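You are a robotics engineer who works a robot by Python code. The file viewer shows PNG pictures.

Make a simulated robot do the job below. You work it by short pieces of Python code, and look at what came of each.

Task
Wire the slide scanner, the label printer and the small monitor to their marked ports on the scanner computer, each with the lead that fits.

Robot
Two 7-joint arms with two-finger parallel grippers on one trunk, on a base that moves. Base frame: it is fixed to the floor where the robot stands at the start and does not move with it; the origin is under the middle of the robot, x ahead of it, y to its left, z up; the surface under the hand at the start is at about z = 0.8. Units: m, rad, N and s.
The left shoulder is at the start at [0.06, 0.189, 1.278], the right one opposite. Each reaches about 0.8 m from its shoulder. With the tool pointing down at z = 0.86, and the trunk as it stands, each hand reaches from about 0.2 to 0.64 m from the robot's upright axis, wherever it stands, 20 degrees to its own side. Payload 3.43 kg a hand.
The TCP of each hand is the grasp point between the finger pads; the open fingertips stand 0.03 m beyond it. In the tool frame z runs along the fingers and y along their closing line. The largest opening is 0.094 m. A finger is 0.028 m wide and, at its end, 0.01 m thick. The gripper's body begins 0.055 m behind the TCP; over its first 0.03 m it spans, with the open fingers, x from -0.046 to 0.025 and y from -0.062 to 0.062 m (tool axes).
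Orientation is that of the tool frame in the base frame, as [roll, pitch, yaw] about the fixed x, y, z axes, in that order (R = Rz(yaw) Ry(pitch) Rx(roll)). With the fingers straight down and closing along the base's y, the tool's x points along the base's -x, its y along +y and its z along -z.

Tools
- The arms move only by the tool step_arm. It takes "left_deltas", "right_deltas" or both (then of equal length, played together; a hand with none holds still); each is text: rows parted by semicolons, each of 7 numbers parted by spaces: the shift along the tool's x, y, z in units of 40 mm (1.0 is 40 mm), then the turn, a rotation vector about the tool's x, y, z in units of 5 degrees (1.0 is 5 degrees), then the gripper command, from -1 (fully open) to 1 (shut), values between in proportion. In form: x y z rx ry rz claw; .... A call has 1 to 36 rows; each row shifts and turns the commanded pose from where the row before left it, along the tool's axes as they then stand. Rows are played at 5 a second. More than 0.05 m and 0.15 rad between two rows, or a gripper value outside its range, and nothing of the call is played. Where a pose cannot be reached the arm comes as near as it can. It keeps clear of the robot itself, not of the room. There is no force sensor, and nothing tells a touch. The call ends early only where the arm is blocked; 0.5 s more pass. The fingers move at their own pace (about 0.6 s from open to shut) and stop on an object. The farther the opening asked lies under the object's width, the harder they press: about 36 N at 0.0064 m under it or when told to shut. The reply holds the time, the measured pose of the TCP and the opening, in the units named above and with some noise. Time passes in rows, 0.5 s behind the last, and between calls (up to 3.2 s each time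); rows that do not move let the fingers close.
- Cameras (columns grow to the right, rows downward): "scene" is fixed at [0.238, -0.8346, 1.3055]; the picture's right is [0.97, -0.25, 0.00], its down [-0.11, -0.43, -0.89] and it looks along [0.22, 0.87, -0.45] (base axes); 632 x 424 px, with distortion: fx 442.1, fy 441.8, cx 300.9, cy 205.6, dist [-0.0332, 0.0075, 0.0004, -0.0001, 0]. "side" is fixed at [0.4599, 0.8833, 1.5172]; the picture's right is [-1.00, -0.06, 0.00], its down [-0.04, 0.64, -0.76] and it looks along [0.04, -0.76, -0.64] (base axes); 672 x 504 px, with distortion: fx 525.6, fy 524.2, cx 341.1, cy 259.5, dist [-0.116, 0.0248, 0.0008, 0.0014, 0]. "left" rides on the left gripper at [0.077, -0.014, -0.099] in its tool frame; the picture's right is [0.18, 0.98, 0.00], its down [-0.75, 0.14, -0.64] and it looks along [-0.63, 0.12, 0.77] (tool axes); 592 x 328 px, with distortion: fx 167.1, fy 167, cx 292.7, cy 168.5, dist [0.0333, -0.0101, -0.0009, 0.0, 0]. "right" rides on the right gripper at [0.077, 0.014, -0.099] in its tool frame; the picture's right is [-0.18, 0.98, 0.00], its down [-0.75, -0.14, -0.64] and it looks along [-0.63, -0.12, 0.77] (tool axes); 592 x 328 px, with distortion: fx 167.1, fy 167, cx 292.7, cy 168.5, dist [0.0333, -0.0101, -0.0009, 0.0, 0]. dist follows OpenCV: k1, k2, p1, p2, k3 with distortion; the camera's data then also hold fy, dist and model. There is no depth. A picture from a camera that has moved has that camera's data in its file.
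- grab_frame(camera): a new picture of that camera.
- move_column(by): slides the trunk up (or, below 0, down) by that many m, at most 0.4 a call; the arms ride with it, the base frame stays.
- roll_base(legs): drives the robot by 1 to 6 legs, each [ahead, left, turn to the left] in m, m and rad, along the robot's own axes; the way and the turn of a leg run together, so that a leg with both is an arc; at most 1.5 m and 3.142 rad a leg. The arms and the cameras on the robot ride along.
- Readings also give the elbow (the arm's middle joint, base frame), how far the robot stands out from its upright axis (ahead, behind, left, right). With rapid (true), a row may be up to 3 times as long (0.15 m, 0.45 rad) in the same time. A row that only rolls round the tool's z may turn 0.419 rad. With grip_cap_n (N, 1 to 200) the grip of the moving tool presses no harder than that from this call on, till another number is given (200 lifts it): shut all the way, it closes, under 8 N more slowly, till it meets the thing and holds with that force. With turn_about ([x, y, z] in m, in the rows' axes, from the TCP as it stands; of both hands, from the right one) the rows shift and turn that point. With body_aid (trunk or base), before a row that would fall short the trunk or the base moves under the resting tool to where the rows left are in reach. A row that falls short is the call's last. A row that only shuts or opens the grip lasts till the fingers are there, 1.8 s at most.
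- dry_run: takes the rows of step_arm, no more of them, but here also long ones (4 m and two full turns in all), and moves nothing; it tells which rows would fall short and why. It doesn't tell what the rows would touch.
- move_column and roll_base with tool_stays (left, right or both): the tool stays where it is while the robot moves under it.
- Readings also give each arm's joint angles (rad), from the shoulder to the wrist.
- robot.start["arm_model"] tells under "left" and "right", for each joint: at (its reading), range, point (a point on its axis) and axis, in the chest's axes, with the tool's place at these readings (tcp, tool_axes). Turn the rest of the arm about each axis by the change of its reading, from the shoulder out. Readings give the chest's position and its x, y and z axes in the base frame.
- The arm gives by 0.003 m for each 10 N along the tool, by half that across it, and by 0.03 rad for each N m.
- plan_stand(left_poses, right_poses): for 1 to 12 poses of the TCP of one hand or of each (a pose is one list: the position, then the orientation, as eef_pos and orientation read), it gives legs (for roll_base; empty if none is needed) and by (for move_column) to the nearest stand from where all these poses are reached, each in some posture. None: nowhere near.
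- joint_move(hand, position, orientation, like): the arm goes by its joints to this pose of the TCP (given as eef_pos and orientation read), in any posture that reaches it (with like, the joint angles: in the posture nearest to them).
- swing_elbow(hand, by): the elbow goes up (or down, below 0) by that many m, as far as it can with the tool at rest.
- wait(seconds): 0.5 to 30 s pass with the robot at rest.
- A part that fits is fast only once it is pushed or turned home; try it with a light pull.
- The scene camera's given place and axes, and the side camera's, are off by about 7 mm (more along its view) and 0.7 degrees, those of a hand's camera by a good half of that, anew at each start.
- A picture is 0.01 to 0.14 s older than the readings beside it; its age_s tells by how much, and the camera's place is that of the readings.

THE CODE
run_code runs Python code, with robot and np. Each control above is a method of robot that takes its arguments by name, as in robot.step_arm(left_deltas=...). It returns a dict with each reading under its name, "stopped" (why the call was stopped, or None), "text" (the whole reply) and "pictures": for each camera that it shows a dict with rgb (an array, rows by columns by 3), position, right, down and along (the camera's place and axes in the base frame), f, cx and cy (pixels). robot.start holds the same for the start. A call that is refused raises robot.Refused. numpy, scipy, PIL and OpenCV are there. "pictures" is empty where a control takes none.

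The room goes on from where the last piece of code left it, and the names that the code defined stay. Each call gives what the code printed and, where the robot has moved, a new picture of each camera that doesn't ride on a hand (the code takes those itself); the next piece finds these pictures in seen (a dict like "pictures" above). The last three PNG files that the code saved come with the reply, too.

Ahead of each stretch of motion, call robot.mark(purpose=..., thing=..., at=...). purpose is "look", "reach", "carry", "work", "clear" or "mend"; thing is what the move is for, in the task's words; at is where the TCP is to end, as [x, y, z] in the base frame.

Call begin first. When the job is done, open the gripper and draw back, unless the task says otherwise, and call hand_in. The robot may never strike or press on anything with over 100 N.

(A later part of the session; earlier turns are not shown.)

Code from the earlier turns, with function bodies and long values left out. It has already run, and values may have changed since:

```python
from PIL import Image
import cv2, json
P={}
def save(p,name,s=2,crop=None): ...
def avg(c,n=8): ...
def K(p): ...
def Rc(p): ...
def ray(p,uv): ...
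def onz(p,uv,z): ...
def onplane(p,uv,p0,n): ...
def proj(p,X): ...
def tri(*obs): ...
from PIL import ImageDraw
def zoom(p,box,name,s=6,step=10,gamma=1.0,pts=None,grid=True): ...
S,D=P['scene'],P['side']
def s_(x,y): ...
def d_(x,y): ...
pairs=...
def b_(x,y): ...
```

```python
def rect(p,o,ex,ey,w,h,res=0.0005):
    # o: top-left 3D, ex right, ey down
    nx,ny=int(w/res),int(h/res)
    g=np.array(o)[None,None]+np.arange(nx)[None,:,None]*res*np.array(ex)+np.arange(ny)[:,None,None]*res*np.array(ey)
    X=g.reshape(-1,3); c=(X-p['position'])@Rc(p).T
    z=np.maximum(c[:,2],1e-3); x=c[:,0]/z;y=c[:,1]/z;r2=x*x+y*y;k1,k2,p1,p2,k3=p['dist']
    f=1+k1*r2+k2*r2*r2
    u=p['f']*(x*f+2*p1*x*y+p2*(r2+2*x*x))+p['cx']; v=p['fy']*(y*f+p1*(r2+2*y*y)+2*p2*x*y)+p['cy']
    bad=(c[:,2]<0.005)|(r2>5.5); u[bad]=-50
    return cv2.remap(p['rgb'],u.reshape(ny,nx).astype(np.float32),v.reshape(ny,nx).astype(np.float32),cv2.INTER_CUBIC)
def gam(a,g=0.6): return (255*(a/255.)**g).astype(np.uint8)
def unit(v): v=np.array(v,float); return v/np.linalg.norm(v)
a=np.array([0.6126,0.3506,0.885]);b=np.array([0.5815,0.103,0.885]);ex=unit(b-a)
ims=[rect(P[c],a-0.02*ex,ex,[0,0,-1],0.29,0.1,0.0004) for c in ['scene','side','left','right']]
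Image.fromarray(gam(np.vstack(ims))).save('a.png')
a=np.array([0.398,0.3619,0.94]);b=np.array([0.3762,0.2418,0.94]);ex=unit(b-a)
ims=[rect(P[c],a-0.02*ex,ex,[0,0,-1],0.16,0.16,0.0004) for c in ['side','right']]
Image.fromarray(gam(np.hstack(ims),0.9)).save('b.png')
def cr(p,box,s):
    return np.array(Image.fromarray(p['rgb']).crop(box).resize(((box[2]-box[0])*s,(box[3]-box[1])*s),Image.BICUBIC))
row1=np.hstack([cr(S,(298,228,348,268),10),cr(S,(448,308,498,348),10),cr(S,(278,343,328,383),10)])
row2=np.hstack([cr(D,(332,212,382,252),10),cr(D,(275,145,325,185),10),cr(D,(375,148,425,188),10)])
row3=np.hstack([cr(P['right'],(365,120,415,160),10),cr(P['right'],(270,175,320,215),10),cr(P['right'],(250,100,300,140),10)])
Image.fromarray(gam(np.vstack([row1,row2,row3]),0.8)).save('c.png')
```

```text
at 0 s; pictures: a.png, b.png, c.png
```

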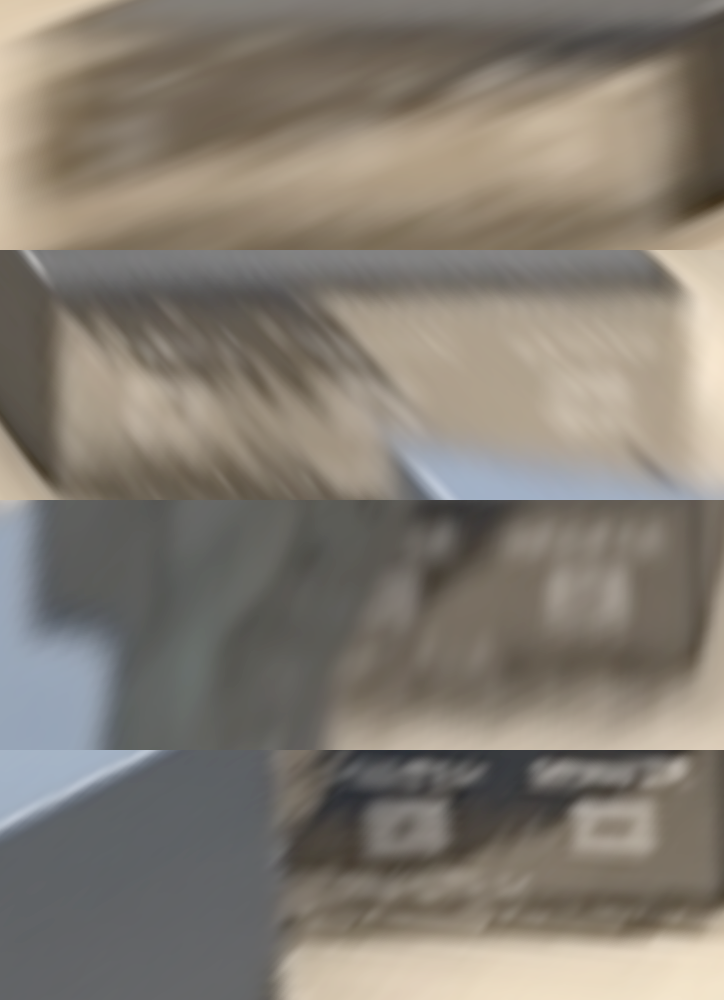

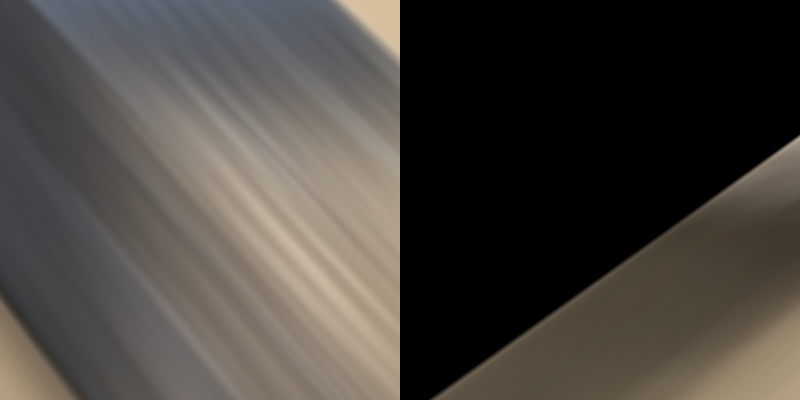

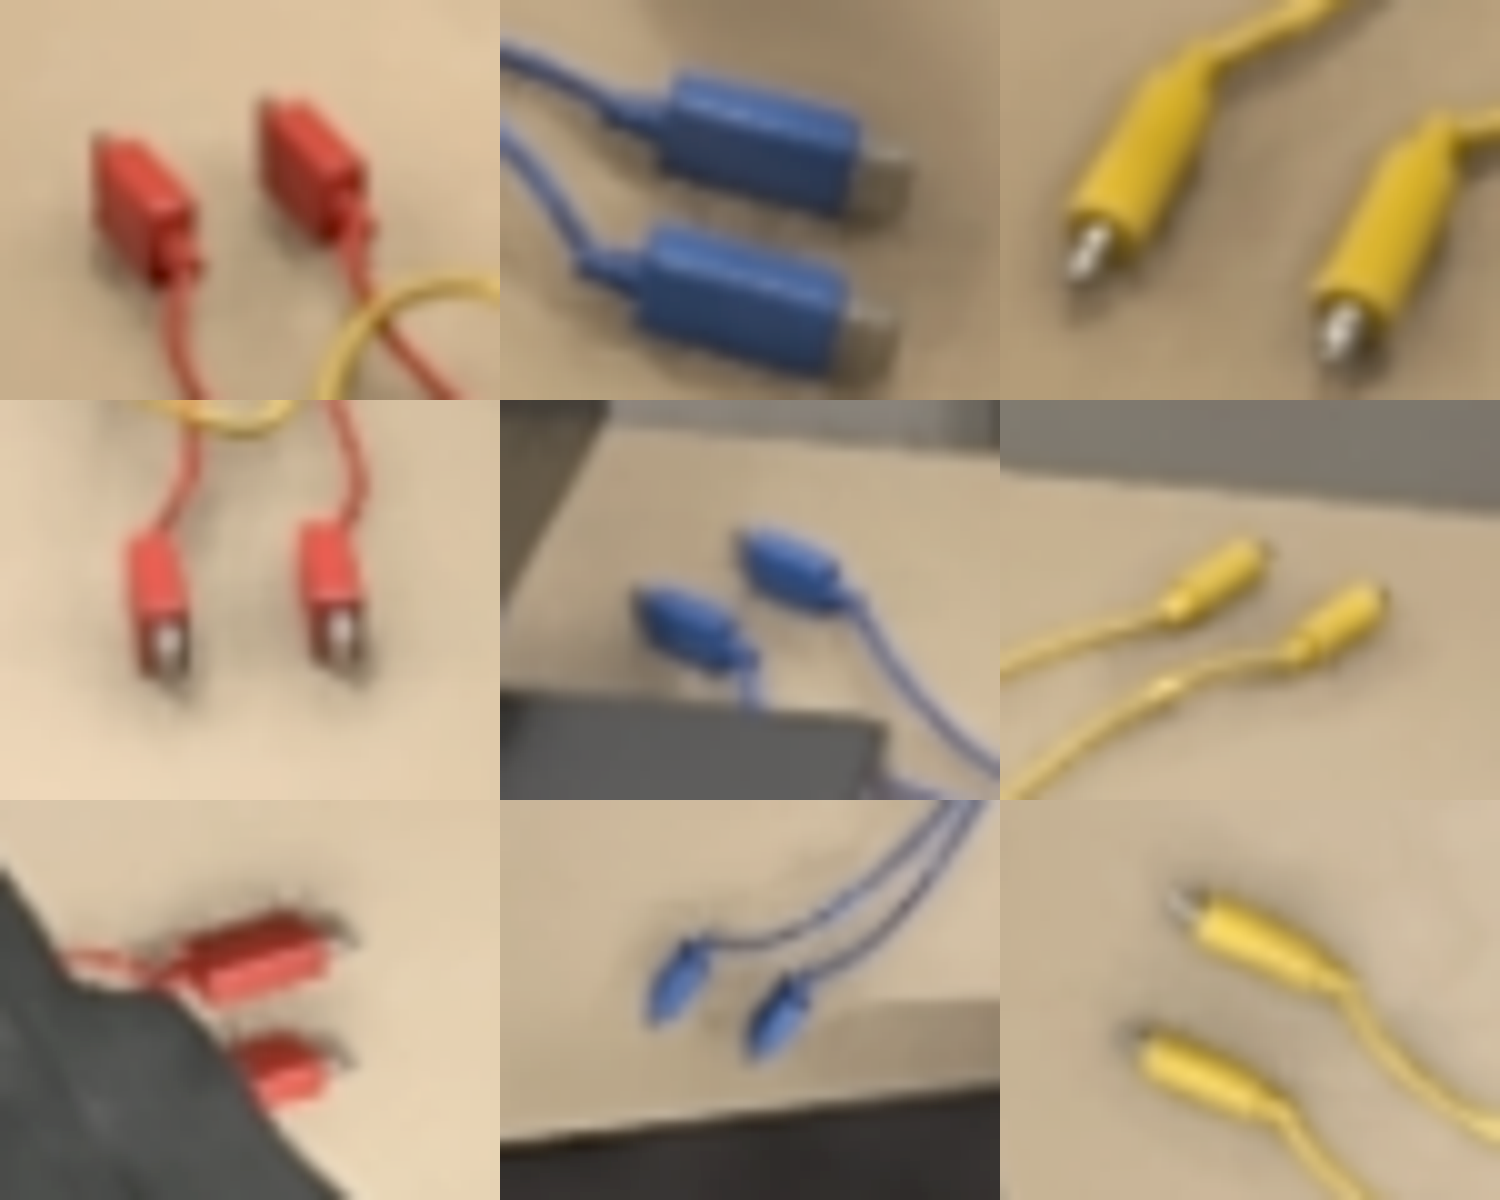

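```python
from scipy.spatial.transform import Rotation as Ro, Slerp
from scipy.interpolate import PchipInterpolator, CubicSpline
from scipy.optimize import least_squares
rad=np.deg2rad; deg=np.rad2deg
def Rof(o): return Ro.from_euler('xyz',o).as_matrix()
def ori(yaw,tilt=0,roll=0):
    R0=np.array([[-1,0,0],[0,1,0],[0,0,-1.]])
    return Ro.from_euler('z',rad(yaw)).as_matrix()@Ro.from_euler('x',rad(roll)).as_matrix()@Ro.from_euler('y',-rad(tilt)).as_matrix()@R0
def ytr(R):
    M=R@np.array([[-1,0,0],[0,1,0],[0,0,-1.]]); a=Ro.from_matrix(M).as_euler('ZXY'); return np.array([deg(a[0]),-deg(a[2]),deg(a[1])])
def fw(yaw): return np.array([np.cos(rad(yaw)),np.sin(rad(yaw)),0])
def lf(yaw): return np.array([-np.sin(rad(yaw)),np.cos(rad(yaw)),0])
Z=np.array([0,0,1.])
def gcmd(w): return float(np.clip(1-2*w/0.094,-1,1))
def reading(n=6):
    rs=[robot.grab_frame(camera='left') for i in range(n)]
    return rs
r=robot.grab_frame(camera='left'); print([k for k in r]); print(r['text'])
CMD={h:[np.array(robot.start[h+'_eef_pos'],float),Rof(robot.start[h+'_orientation']),0.094] for h in ['left','right']}
def plan(start,wps,v=0.035,w=0.11,ease=True,nmin=1):
    # wps: list of (pos,R,width); smooth path through them
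    ps=[start[0]]+[np.array(a[0],float) for a in wps]; Rs=[start[1]]+[a[1] for a in wps]; gs=[start[2]]+[a[2] for a in wps]
    t=[0]
    for i in range(1,len(ps)):
        t.append(t[-1]+max(np.linalg.norm(ps[i]-ps[i-1])/v,Ro.from_matrix(Rs[i-1].T@Rs[i]).magnitude()/w,1e-3))
    t=np.array(t); fp=PchipInterpolator(t,np.array(ps)); fr=Slerp(t,Ro.from_matrix(np.array(Rs)))
    n=max(nmin,int(np.ceil(t[-1]))+(2 if ease and t[-1]>2 else 0))
    while True:
        wt=np.ones(n)
        if ease and n>=5: wt[0]=wt[-1]=0.35; wt[1]=wt[-2]=0.75
        s=np.minimum(np.cumsum(wt)/wt.sum()*t[-1],t[-1])
        out=[[fp(x),fr(x).as_matrix(),float(np.interp(x,t,gs))] for x in s]
        q=[start]+out
        if max(np.linalg.norm(b[0]-a[0]) for a,b in zip(q,q[1:]))<0.049 and max(Ro.from_matrix(a[1].T@b[1]).magnitude() for a,b in zip(q,q[1:]))<0.147: return out
        n+=1
def rows(start,poses):
    o=[];a=start
    for b in poses:
        d=a[1].T@(b[0]-a[0])/0.04; r=Ro.from_matrix(a[1].T@b[1]).as_rotvec()/rad(5)
        o.append(' '.join('%.5f'%x for x in [*d,*r,gcmd(b[2])])); a=b
    return '; '.join(o)
LAST=robot.start
def report(r,hands=('left','right')):
    for h in hands:
        p=np.array(r[h+'_eef_pos']);R=Rof(r[h+'_orientation'])
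        print(h,'t',r['clock'],'pos',p,'ytr',ytr(R).round(1),'err mm',((p-CMD[h][0])*1000).round(1),'rot',deg(Ro.from_matrix(R@CMD[h][1].T).as_rotvec()).round(2),'grip',r[h+'_grip_width'],'stopped',r['stopped'])
def play(left=None,right=None,dry=False,quiet=False,**kw):
    global LAST
    pl={h:list(x) for h,x in (('left',left),('right',right)) if x is not None}
    n=max(len(x) for x in pl.values())
    for h in pl: pl[h]+= [pl[h][-1]]*(n-len(pl[h]))
    if dry:
        k=int(np.ceil(n/36)); 
        r=robot.dry_run(**{h+'_deltas':rows(CMD[h],pl[h][::-1][::k][::-1]) for h in pl}); print(r['text']); return r
    k=int(np.ceil(n/36)); m=int(np.ceil(n/k))
    for i in range(0,n,m):
        r=robot.step_arm(**{h+'_deltas':rows(CMD[h],pl[h][i:i+m]) for h in pl},**kw)
        for h in pl: CMD[h]=list(pl[h][i:i+m][-1])
        LAST=r
        if r['stopped']: print('STOPPED',r['text']); break
    if not quiet: report(r,pl.keys())
    return r
def go(h,wps,dry=False,v=0.035,w=0.11,nmin=1,quiet=False,**kw):
    return play(**{h:plan(CMD[h],wps,v,w,nmin=nmin)},dry=dry,quiet=quiet,**kw)
print('table edge',[onz(D,uv,0.797) for uv in [(437,162),(425,300),(414,400),(403,500)]],[onz(S,uv,0.797) for uv in [(240.3,410),(240.6,300),(241.5,200)]])
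print(ori(0,30))
go('left',[((0.335,0.22,1.05),ori(-5,12),0.094),((0.33,0.30,0.935),ori(-10,25),0.094)],dry=True)
```

```text
['stopped', 'text', 'taken', 'pictures']
taken
table edge [array([ 0.2665, -0.4022,  0.797 ]), array([0.3368, 0.1438, 0.797 ]), array([0.3693, 0.3781, 0.797 ]), array([0.392 , 0.5479, 0.797 ])] [array([ 0.2602, -0.4241,  0.797 ]), array([ 0.2915, -0.1931,  0.797 ]), array([0.3484, 0.2184, 0.797 ])]
[[-0.866  0.     0.5  ]
 [ 0.     1.     0.   ]
 [-0.5    0.    -0.866]]
every row is in reach
at 0 s; pictures: scene, side
```

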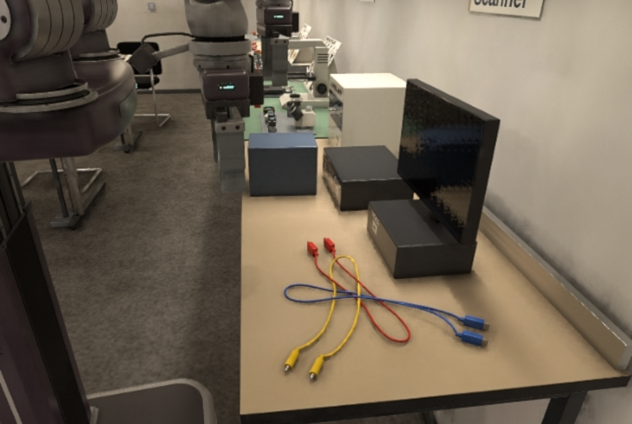

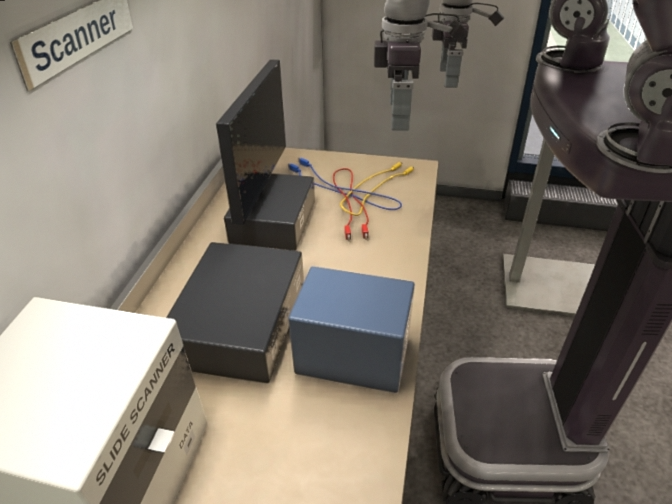

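```python
SH=[]
def shot(h,tag,n=6):
    p=avg(h,n); p['tag']=tag;p['hand']=h;p['cmd']=[CMD[h][0].copy(),CMD[h][1].copy(),CMD[h][2]]
    p['eef']=np.array(LAST[h+'_eef_pos']);p['R']=Rof(LAST[h+'_orientation']);p['grip']=LAST[h+'_grip_width'];p['base']=np.array(LAST['robot x, y, heading'])
    SH.append(p); return p
for h in ['left','right']: shot(h,'start')
robot.mark(purpose='look',thing="label printer's port",at=[0.33,0.30,0.935])
r=go('left',[((0.335,0.22,1.05),ori(-5,12),0.094),((0.33,0.30,0.935),ori(-10,25),0.094)])
print(r['text'])
p=shot('left','prnfront')
def up(p,name,s=2.5,g=0.8):
    Image.fromarray(gam(p['rgb'],g)[::-1,::-1]).resize((int(592*s),int(328*s)),Image.BICUBIC).save(name)
up(p,'a.png')
a=np.array([0.398,0.3619,0.94]);b=np.array([0.3762,0.2418,0.94]);ex=unit(b-a)
Image.fromarray(gam(rect(p,a-0.02*ex,ex,[0,0,-1],0.16,0.16,0.0002),0.7)).save('b.png')
```

```text
left t 3.2 pos [0.3278 0.3004 0.9369] ytr [-10.   24.9   0.3] err mm [-2.2  0.4  1.9] rot [ 0.35  0.02 -0.02] grip 0.0938 stopped None
clock: 3.2
left_eef_pos: [0.3278, 0.3004, 0.9369]
left_orientation: [3.135, 0.435, 2.964]
left_grip_width: 0.0938
left_joint angles: [0.606, -0.005, 1.648, 1.381, 2.155, 0.36, -2.918]
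left_elbow: [0.188, 0.2778, 1.3876]
right_eef_pos: [0.2857, -0.2979, 1.1164]
right_orientation: [-3.141, 0.0, -3.141]
right_grip_width: 0.0941
right_joint angles: [0.454, 0.202, 0.192, 2.396, 0.002, 0.351, -0.456]
right_elbow: [0.1735, -0.2409, 1.5631]
left joints allow a turn about the tool's z of: [0.0, -6.283]
trunk travel left (down, up): [-0.85, 0.14]
robot x, y, heading: [0.0027, -0.0011, 0.001]
stands out: [0.362, 0.23, 0.369, 0.361]
chest position: [-0.0002, -0.0002, 1.2752]
chest axes: [[1.0, 0.0, -0.0007], [0.0, 1.0, -0.0001], [0.0007, 0.0001, 1.0]]
at 3 s; pictures: scene, side, a.png, b.png
```

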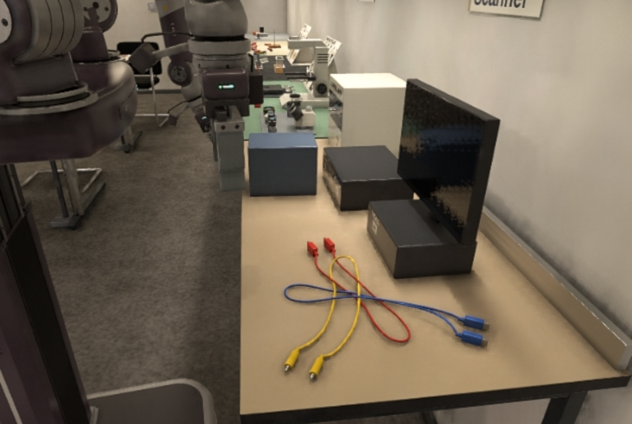

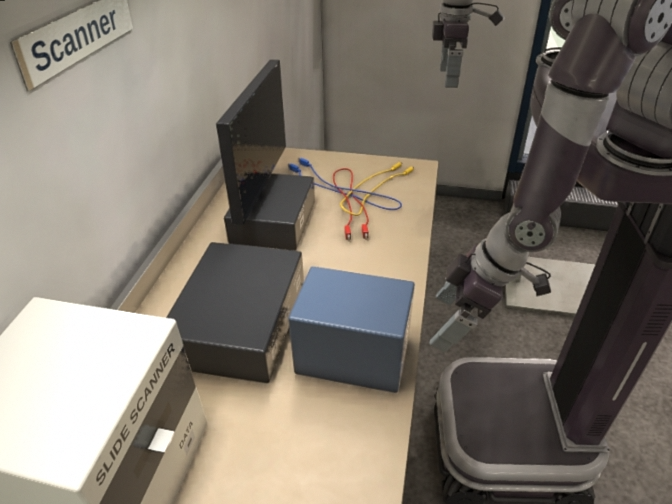

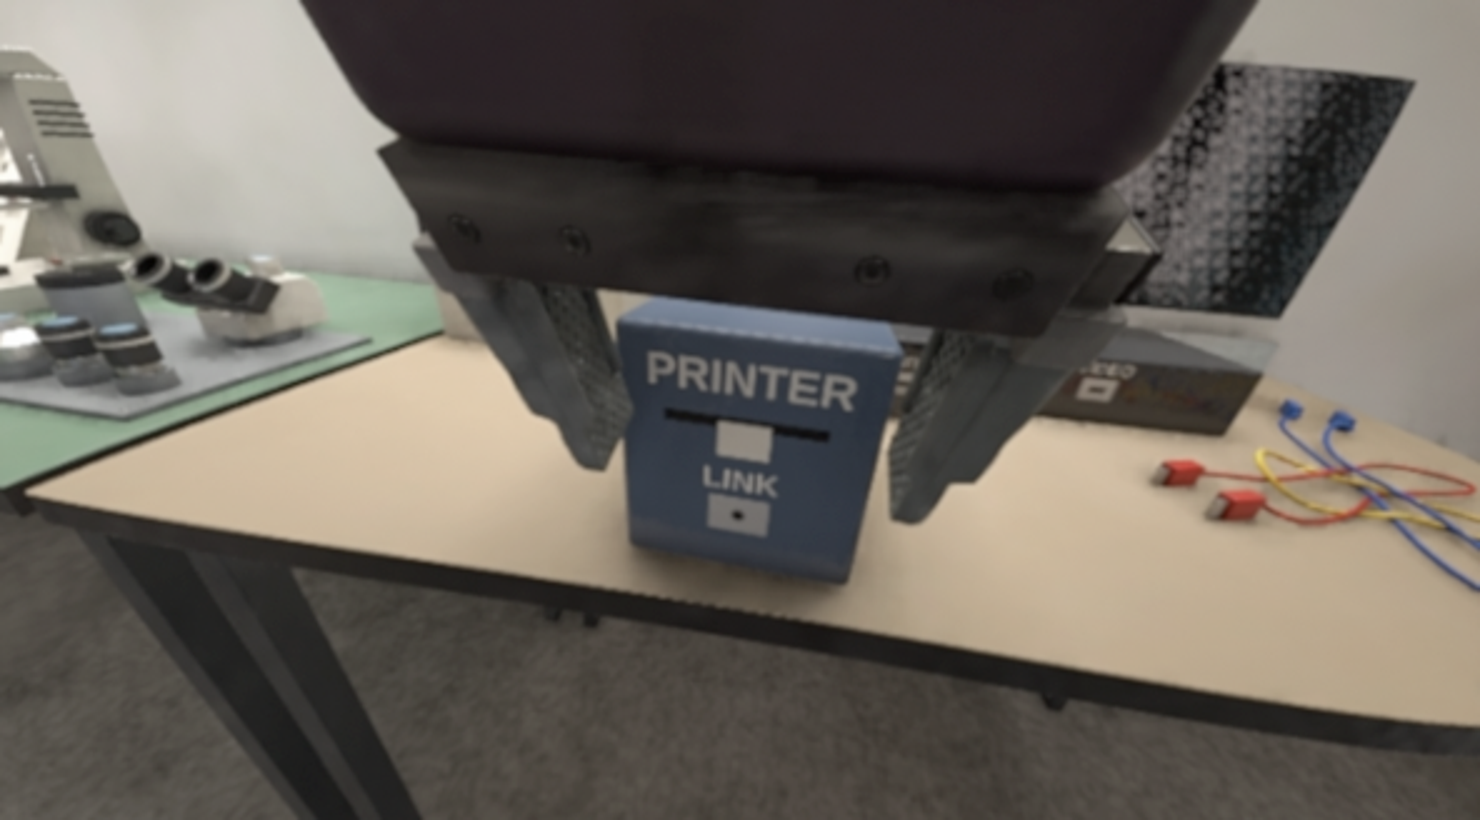

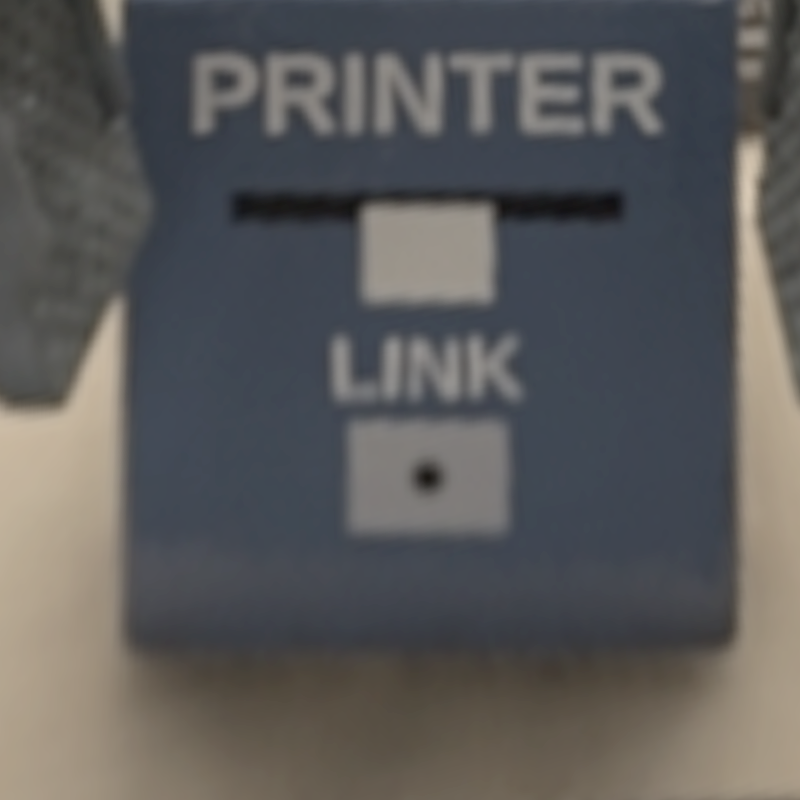

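```python
for h in ['left','right']:
    ps=[robot.grab_frame(camera=h)['pictures'][h] for i in range(10)]
    print(h,np.array([p['position'] for p in ps])); print(np.array([p['along'] for p in ps]).std(0))
AM=robot.start['arm_model']
def fk(h,q,chest=None,all=False):
    m=AM[h]; T=np.eye(4); pts=[]
    for i in range(7):
        pts.append(T[:3,:3]@np.array(m['point'][i])+T[:3,3])
        R=Ro.from_rotvec(unit(m['axis'][i])*(q[i]-m['at'][i])).as_matrix(); A=np.eye(4);A[:3,:3]=R;A[:3,3]=np.array(m['point'][i])-R@np.array(m['point'][i]);T=T@A
    p=T[:3,:3]@np.array(m['tcp'])+T[:3,3]; R=T[:3,:3]@np.array(m['tool_axes']).T
    if chest is None: chest=(np.array(LAST['chest position']),np.array(LAST['chest axes']).T)
    if all: return [chest[0]+chest[1]@x for x in pts+[p]]
    return chest[0]+chest[1]@p, chest[1]@R
for h in ['left','right']:
    p,R=fk(h,LAST[h+'_joint angles']); print(p,ytr(R),LAST[h+'_eef_pos'])
zoom(SH[-1],(80,100,170,160),'a.png',14,10,0.8)
zoom(SH[-1],(180,40,400,230),'b.png',6,10,0.7)
```

```text
left [[0.2153 0.3047 0.9944]
 [0.2153 0.3047 0.9944]
 [0.2153 0.3047 0.9944]
 [0.2153 0.3047 0.9944]
 [0.2153 0.3047 0.9944]
 [0.2153 0.3047 0.9944]
 [0.2153 0.3047 0.9944]
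 [0.2153 0.3047 0.9944]
 [0.2153 0.3047 0.9944]
 [0.2153 0.3047 0.9944]]
[0. 0. 0.]
right [[ 0.2073 -0.2833  1.2149]
 [ 0.2073 -0.2833  1.2149]
 [ 0.2073 -0.2833  1.2149]
 [ 0.2073 -0.2833  1.2149]
 [ 0.2073 -0.2833  1.2149]
 [ 0.2073 -0.2833  1.2149]
 [ 0.2073 -0.2833  1.2149]
 [ 0.2073 -0.2833  1.2149]
 [ 0.2073 -0.2833  1.2149]
 [ 0.2073 -0.2833  1.2149]]
[0. 0. 0.]
[0.3255 0.3011 0.9379] [-9.9615 24.9873  0.2094] [0.3278, 0.3004, 0.9369]
[ 0.2837 -0.298   1.1178] [ 0.0036  0.0686 -0.0233] [0.2857, -0.2979, 1.1164]
at 3 s; pictures: a.png, b.png
```

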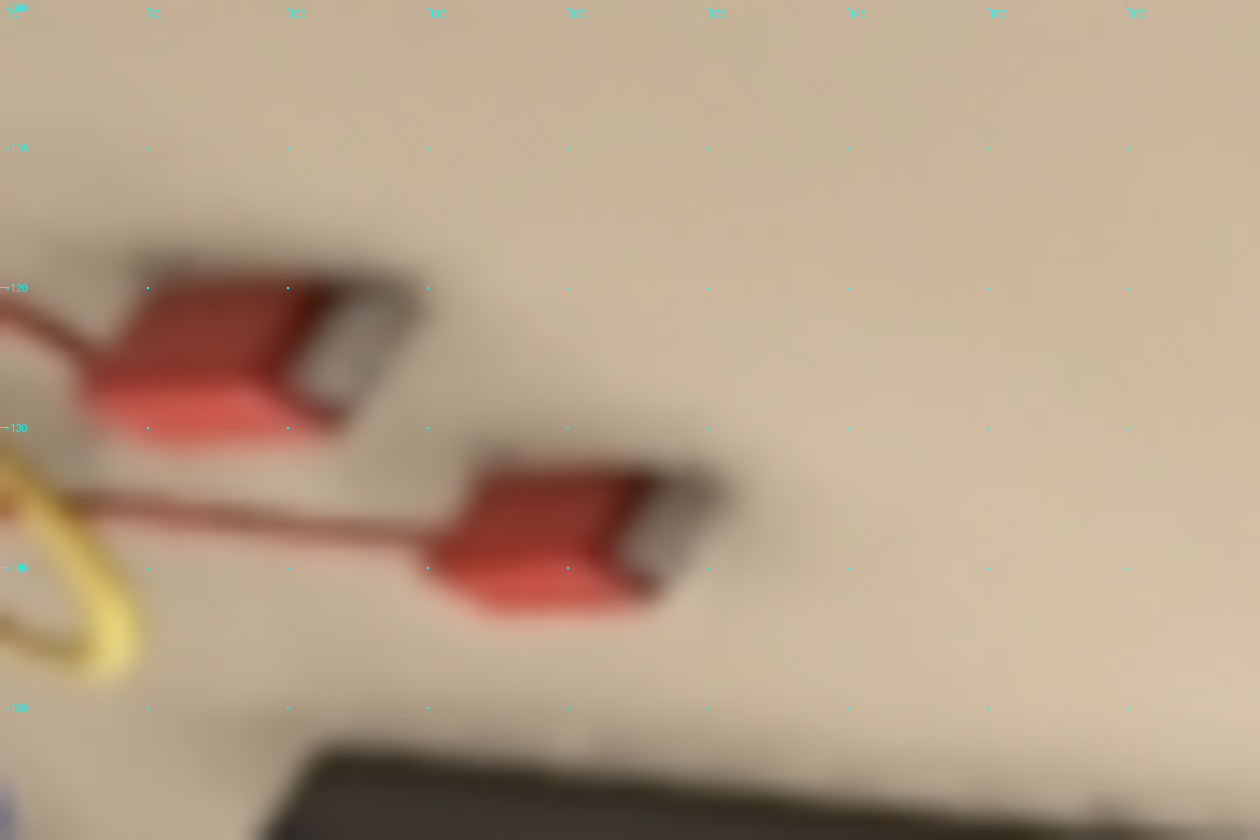

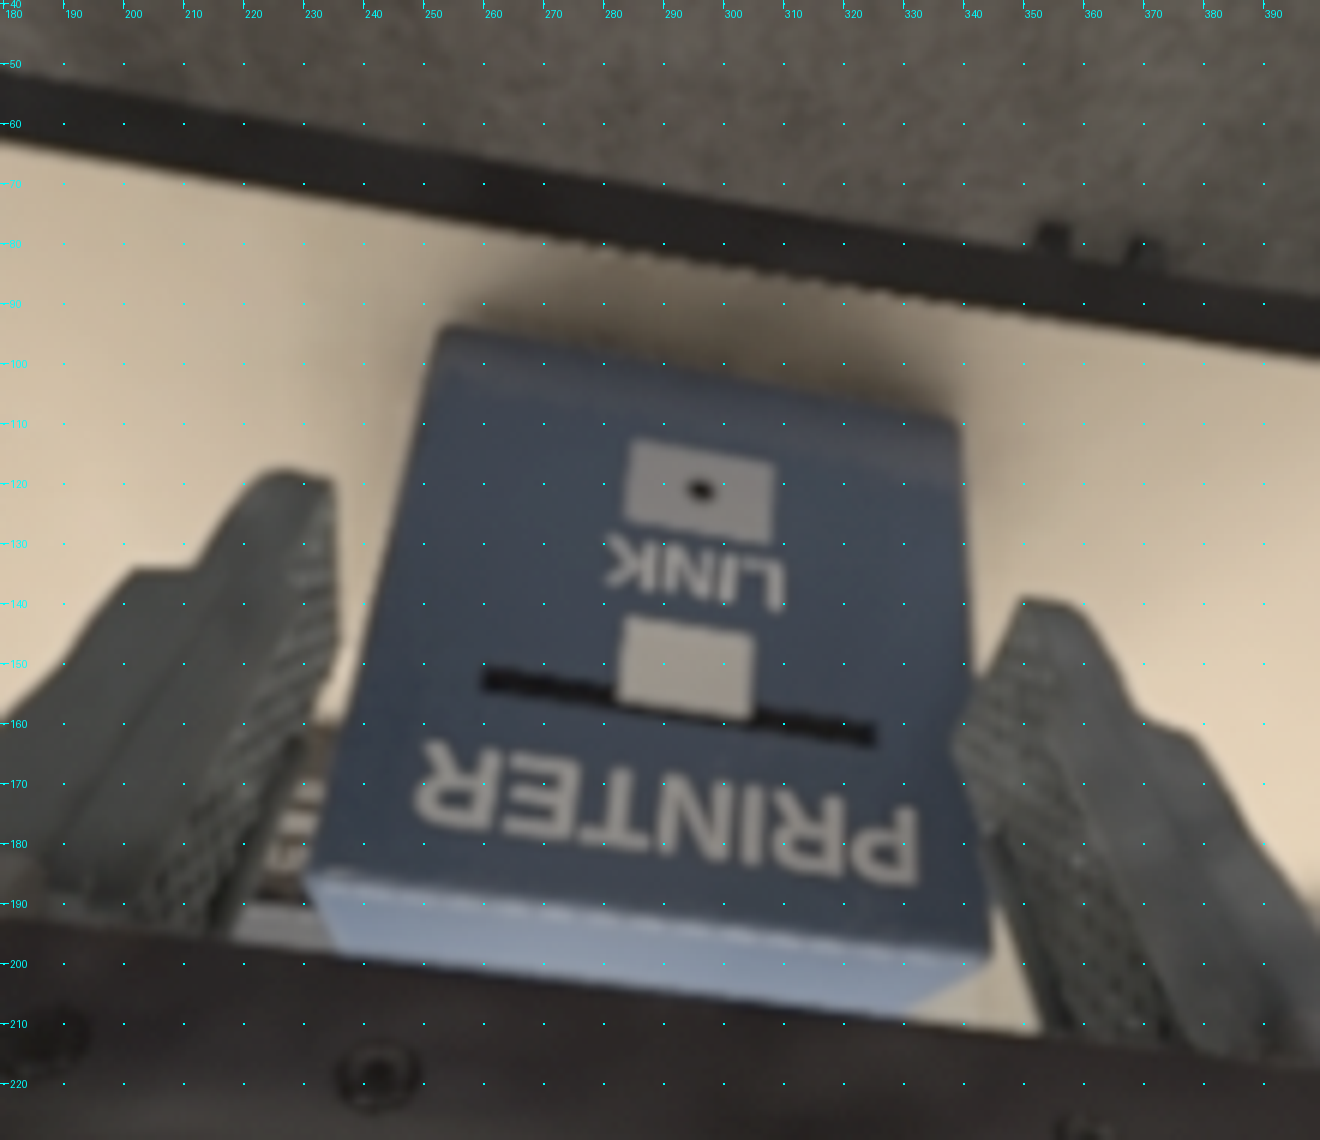

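```python
p=SH[-1]; print(p['eef']+p['R']@np.array([0.077,-0.014,-0.099]),p['position'], p['R'].T@(p['position']-p['eef']))
for q in SH: print(q['hand'],q['R'].T@(q['position']-q['eef']), (Rc(q)@q['R']).round(3).tolist())
for k,a,b in [('b1',s_(1095,996),s_(1243,1030)),('b2',s_(1085,1073),s_(1235,1111)),('y1',s_(290,1148),s_(229,1256)),('y2',s_(412,1180),s_(358,1293))]:
    A,B=onz(S,a,0.80),onz(S,b,0.80); print(k,A,B,deg(np.arctan2(*(B-A)[[1,0]])),np.linalg.norm(B-A))
for k,a,b in [('r1',(236,84.5),(255.5,85.6)),('r2',(238.5,100.5),(257.5,102))]:
    A,B=onz(P['left'],a,0.805),onz(P['left'],b,0.805); print(k,A,B,deg(np.arctan2(*(B-A)[[1,0]])),np.linalg.norm(B-A))
def pose(p,R): return [*map(float,p),*map(float,Ro.from_matrix(R).as_euler('xyz'))]
L=[pose((0.578,0.267,0.90),ori(-10,0)),pose((0.58,0.308,0.864),ori(-7,-10)),pose((0.66,0.5,0.86),ori(-9,30)),pose((0.57,-0.05,0.86),ori(-7,0)),pose((0.46,-0.06,0.83),ori(80,0))]
Rr=[pose((0.66,-0.352,0.83),ori(-35,0)),pose((0.636,-0.384,0.83),ori(-35,0)),pose((0.35,-0.35,0.83),ori(-120,0))]
print(robot.plan_stand(left_poses=L,right_poses=Rr))
```

```text
[0.2155 0.3057 0.9941] [0.2153 0.3047 0.9944] [ 0.0769 -0.015  -0.0992]
left [ 0.0773 -0.015  -0.1003] [[0.183, 0.983, -0.002], [-0.754, 0.139, -0.642], [-0.631, 0.118, 0.767]]
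right [ 0.0773  0.014  -0.0997] [[-0.183, 0.983, 0.001], [-0.754, -0.14, -0.642], [-0.631, -0.118, 0.767]]
left [ 0.0769 -0.015  -0.0992] [[0.184, 0.983, 0.001], [-0.754, 0.142, -0.642], [-0.631, 0.118, 0.767]]
b1 [ 0.6419 -0.3397  0.8   ] [ 0.6804 -0.3674  0.8   ] -35.70795442452391 0.04745470432912388
b2 [ 0.6182 -0.3718  0.8   ] [ 0.655  -0.3994  0.8   ] -36.87947320248899 0.04605561549550776
y1 [ 0.3608 -0.3382  0.8   ] [ 0.333  -0.3756  0.8   ] -126.66633735536055 0.04657404119714049
y2 [ 0.3936 -0.3605  0.8   ] [ 0.3659 -0.3982  0.8   ] -126.22469128739417 0.0468456670744939
r1 [ 0.47   -0.0993  0.805 ] [ 0.4632 -0.051   0.805 ] 97.9829507741946 0.04878112822455334
r2 [ 0.5086 -0.0942  0.805 ] [ 0.5029 -0.0442  0.805 ] 96.46981644306867 0.05035351600610455
{'stopped': None, 'text': 'legs: [[0.225, 0.0, 0.0]]\nby: -0.1', 'legs': [[0.225, 0.0, 0.0]], 'by': -0.1, 'pictures': {}}
at 3 s; pictures: scene, side
```

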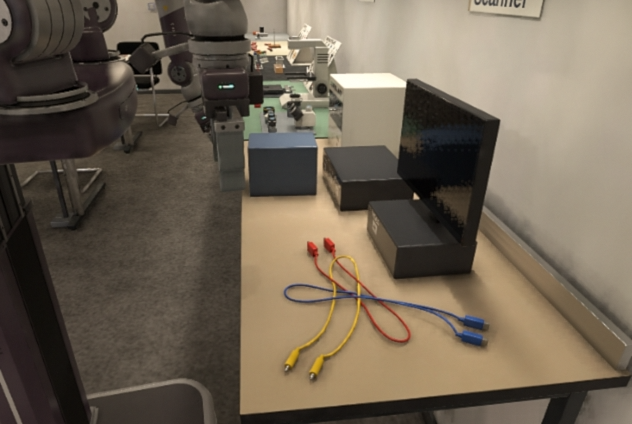

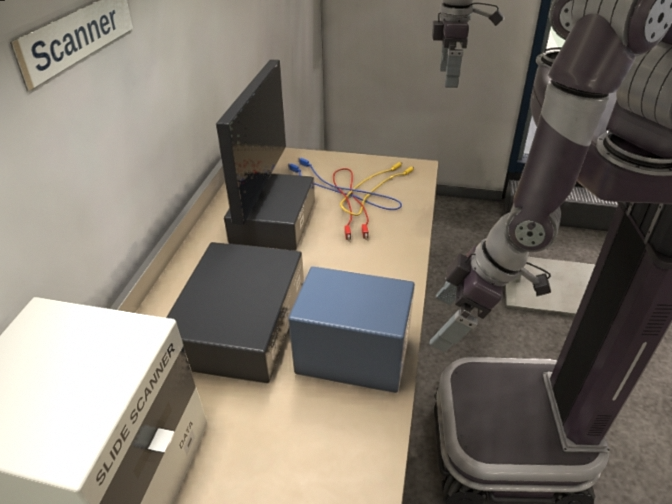

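```python
def ik(h,p,R,q0,chest,margin=0.0):
    lim=np.array(AM[h]['range']); lo=lim[:,0]+margin;hi=lim[:,1]-margin
    q0=np.clip(q0,lo+1e-3,hi-1e-3)
    def f(q):
        a,B=fk(h,q,chest); return np.r_[(a-p)*10,Ro.from_matrix(B@R.T).as_rotvec(),0.003*(q-q0)]
    s=least_squares(f,q0,bounds=(lo,hi),max_nfev=40); return s.x,np.linalg.norm(s.fun[:6])
def chest_at(x,y,hd=0,dz=0): return (np.array([x-0.001,y,1.276+dz]),Ro.from_euler('z',hd).as_matrix())
def best_margin(h,p,R,ch):
    for m in [0.3,0.2,0.1,0.03]:
        q,e=ik(h,np.array(p),R,np.array([0,0.4,0.8,1.0,0,0.6,0]),ch,m)
        if e<0.01: return m
    return 0
TL=[((0.578,0.267,0.90),ori(-10,0)),((0.58,0.308,0.864),ori(-7,-10)),((0.66,0.5,0.86),ori(-9,30)),((0.57,-0.05,0.86),ori(-7,0)),((0.46,-0.06,0.83),ori(97,0))]
TR=[((0.66,-0.352,0.83),ori(-35,0)),((0.66,-0.352,0.83),ori(-35,20)),((0.35,-0.35,0.83),ori(-126,0)),((0.46,-0.06,0.83),ori(97,0)),((0.57,-0.05,0.86),ori(-7,0)),((0.56,0.145,0.86),ori(-7,0)),((0.565,0.225,0.86),ori(-7,0))]
for x,y,dz in [(0.12,0,0),(0.12,0,-0.06),(0.17,0,0),(0.17,0,-0.06),(0.2,0,-0.03)]:
    ch=chest_at(x,y,0,dz)
    print(x,y,dz,[best_margin('left',*a,ch) for a in TL],[best_margin('right',*a,ch) for a in TR])
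print('base front',[onz(D,uv,0.27) for uv in [(440,375),(436,420),(445,460),(455,360)]], [onz(S,uv,0.27) for uv in [(213,400),(200,381)]])
```

```text
0.12 0 0 [0.3, 0.3, 0.3, 0.3, 0.3] [0.3, 0.3, 0.3, 0.3, 0.3, 0.3, 0]
0.12 0 -0.06 [0.3, 0.3, 0.3, 0.3, 0.3] [0.3, 0.3, 0.3, 0.3, 0.3, 0.3, 0]
0.17 0 0 [0.3, 0.3, 0.3, 0.3, 0.3] [0.3, 0.3, 0.3, 0.3, 0.3, 0.3, 0.2]
0.17 0 -0.06 [0.3, 0.3, 0.3, 0.3, 0.3] [0.3, 0.3, 0.3, 0.3, 0.3, 0.3, 0.2]
0.2 0 -0.03 [0.3, 0.3, 0.3, 0.3, 0.3] [0.3, 0.3, 0.3, 0.3, 0.3, 0.3, 0.3]
base front [array([ 0.2224, -0.0831,  0.27  ]), array([0.2458, 0.0714, 0.27  ]), array([0.2313, 0.1908, 0.27  ]), array([ 0.1722, -0.1418,  0.27  ])] [array([0.2136, 0.0526, 0.27  ]), array([0.182 , 0.1293, 0.27  ])]
at 3 s; pictures: none, as the robot has not moved
```

```python
wp=[((0.345,0.27,1.01),ori(-10,12),0.08),((0.425,0.268,1.04),ori(-10,0),0.06)]
r=go('left',wp,dry=True)
if 'every row' in r['text']:
    robot.mark(purpose='reach',thing='label printer',at=[0.575,0.268,1.04])
    r=go('left',wp); print(r['left_joint angles'])
    shot('left','overprn')
    def rollb(legs,**kw):
        global LAST
        b0=np.array(LAST['robot x, y, heading']); r=robot.roll_base(legs=legs,**kw); LAST=r
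        b1=np.array(r['robot x, y, heading']); print(r['text'])
        Rz=Ro.from_euler('z',b1[2]-b0[2]).as_matrix()
        for h in CMD:
            if kw.get('tool_stays') in (h,'both'): continue
            CMD[h][0]=Rz@(CMD[h][0]-[b0[0],b0[1],0])+[b1[0],b1[1],0]; CMD[h][1]=Rz@CMD[h][1]
        report(r); return r
    rollb([[0.15,0,0]])
    p=shot('left','gap'); up(p,'a.png'); q=shot('right','pile'); up(q,'b.png')
    a=np.array([0.6126,0.3506,0.895]);b=np.array([0.5815,0.103,0.895]);ex=unit(b-a)
    Image.fromarray(gam(rect(p,a-0.02*ex,ex,[0,0,-1],0.29,0.11,0.0002),0.6)).save('c.png')
```

```text
every row is in reach
left t 6.7 pos [0.4236 0.269  1.0421] ytr [-10.2   0.2   0.1] err mm [-1.4  1.   2.1] rot [ 0.05 -0.24 -0.23] grip 0.0603 stopped None
[0.215, 0.48, 0.466, 1.756, 0.0, 0.435, -0.393]
clock: 8.8
left_eef_pos: [0.5714, 0.2678, 1.0426]
left_orientation: [3.14, 0.004, 2.963]
left_grip_width: 0.0603
left_joint angles: [0.215, 0.478, 0.466, 1.758, 0.0, 0.435, -0.394]
left_elbow: [0.4264, 0.2344, 1.4793]
right_eef_pos: [0.4357, -0.298, 1.1158]
right_orientation: [-3.141, 0.0, -3.139]
right_grip_width: 0.0941
right_joint angles: [0.456, 0.232, 0.124, 2.436, 0.002, 0.351, -0.457]
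right_elbow: [0.3231, -0.2445, 1.5634]
trunk travel left (down, up): [-0.844, 0.146]
robot x, y, heading: [0.1499, -0.0012, -0.005]
stands out: [0.47, 0.246, 0.319, 0.361]
chest position: [0.1505, 0.0003, 1.2728]
chest axes: [[1.0, 0.0009, -0.0013], [-0.0009, 1.0, 0.0001], [0.0013, -0.0001, 1.0]]
left t 8.8 pos [0.5714 0.2678 1.0426] ytr [-10.2   0.2   0.1] err mm [-2.4  2.4  2.6] rot [ 0.05 -0.24  0.11] grip 0.0603 stopped None
right t 8.8 pos [ 0.4357 -0.298   1.1158] ytr [ 0.1 -0.  -0. ] err mm [4.2 3.  1.3] rot [-0.    0.    0.46] grip 0.0941 stopped None
at 9 s; pictures: scene, side, a.png, b.png, c.png
```

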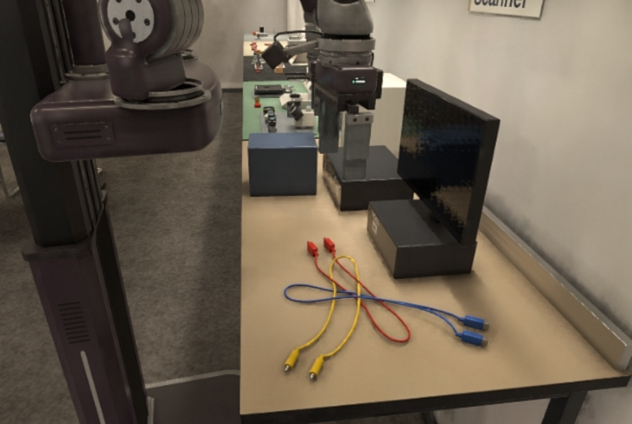

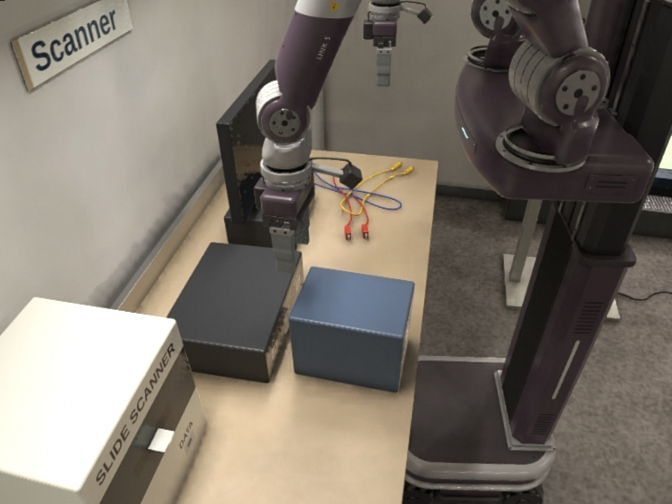

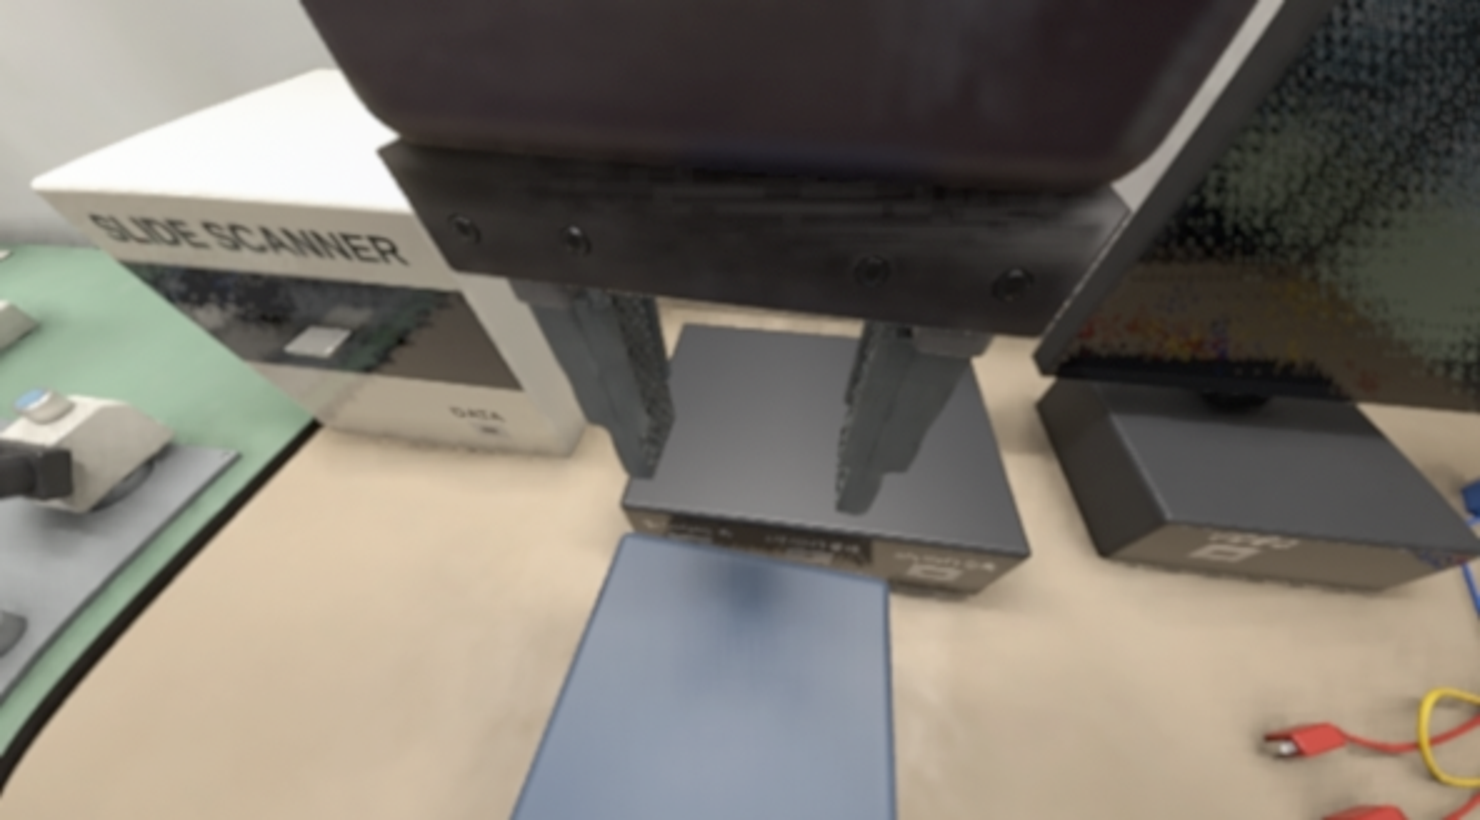

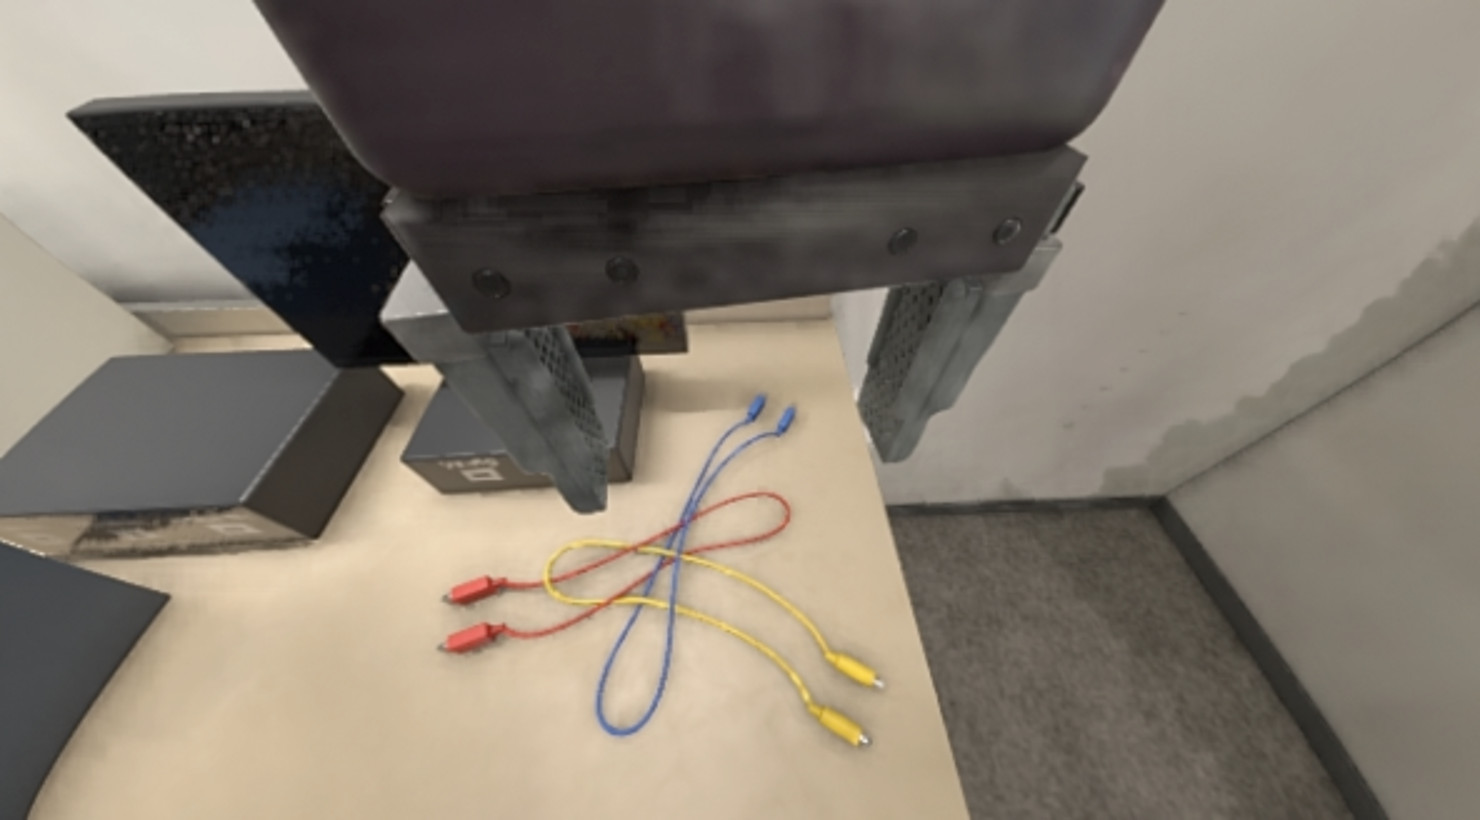

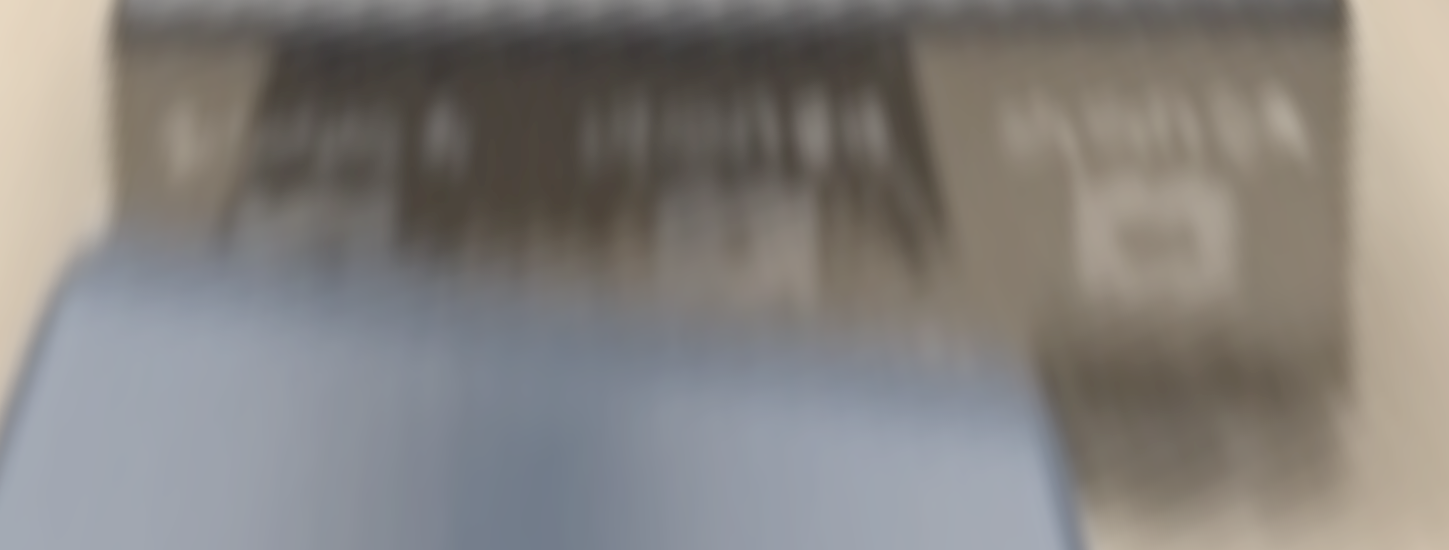

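```python
for i,q in enumerate(SH): print(i,q['hand'],q['tag'])
PT={'pb1':[0.5497,0.2099,0.935],'pb2':[0.5718,0.3289,0.935],'pf1':[0.3762,0.2418,0.935],'pf2':[0.398,0.3619,0.935],'c1':[0.5815,0.103,0.876],'c2':[0.6126,0.3506,0.876],'m1':[0.5885,-0.1946,0.866],'m2':[0.6096,-0.0031,0.866]}
def patches(views,pts,name,half=12,s=8,g=0.7):
    rowsim=[]
    for p in views:
        row=[]
        for k,X in pts.items():
            uv=proj(p,X); c=np.round(uv).astype(int); H,W=p['rgb'].shape[:2]
            if np.dot(np.array(X)-p['position'],p['along'])<0.02 or not(0<=c[0]<W and 0<=c[1]<H): row.append(np.zeros((2*half*s+2,2*half*s+2,3),np.uint8)); continue
            im=Image.fromarray(gam(p['rgb'],g)).crop((c[0]-half,c[1]-half,c[0]+half,c[1]+half)).resize((2*half*s,2*half*s),Image.BICUBIC)
            d=ImageDraw.Draw(im); X0=(uv[0]-c[0]+half+.5)*s;Y0=(uv[1]-c[1]+half+.5)*s
            d.line([X0-4,Y0,X0+4,Y0],fill=(255,0,255));d.line([X0,Y0-4,X0,Y0+4],fill=(255,0,255)); d.text((2,2),'%s %.1f %.1f'%(k,*uv),fill=(0,255,0))
            row.append(np.pad(np.array(im),((0,2),(0,2),(0,0))))
        rowsim.append(np.hstack(row))
    Image.fromarray(np.vstack(rowsim)).save(name)
patches([SH[0],SH[2],SH[3],SH[4],SH[1],SH[5]],PT,'a.png')
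zoom(SH[5],(270,20,390,150),'b.png',10,10,0.9,grid=False)
```

```text
0 left start
1 right start
2 left prnfront
3 left overprn
4 left gap
5 right pile
at 9 s; pictures: a.png, b.png
```

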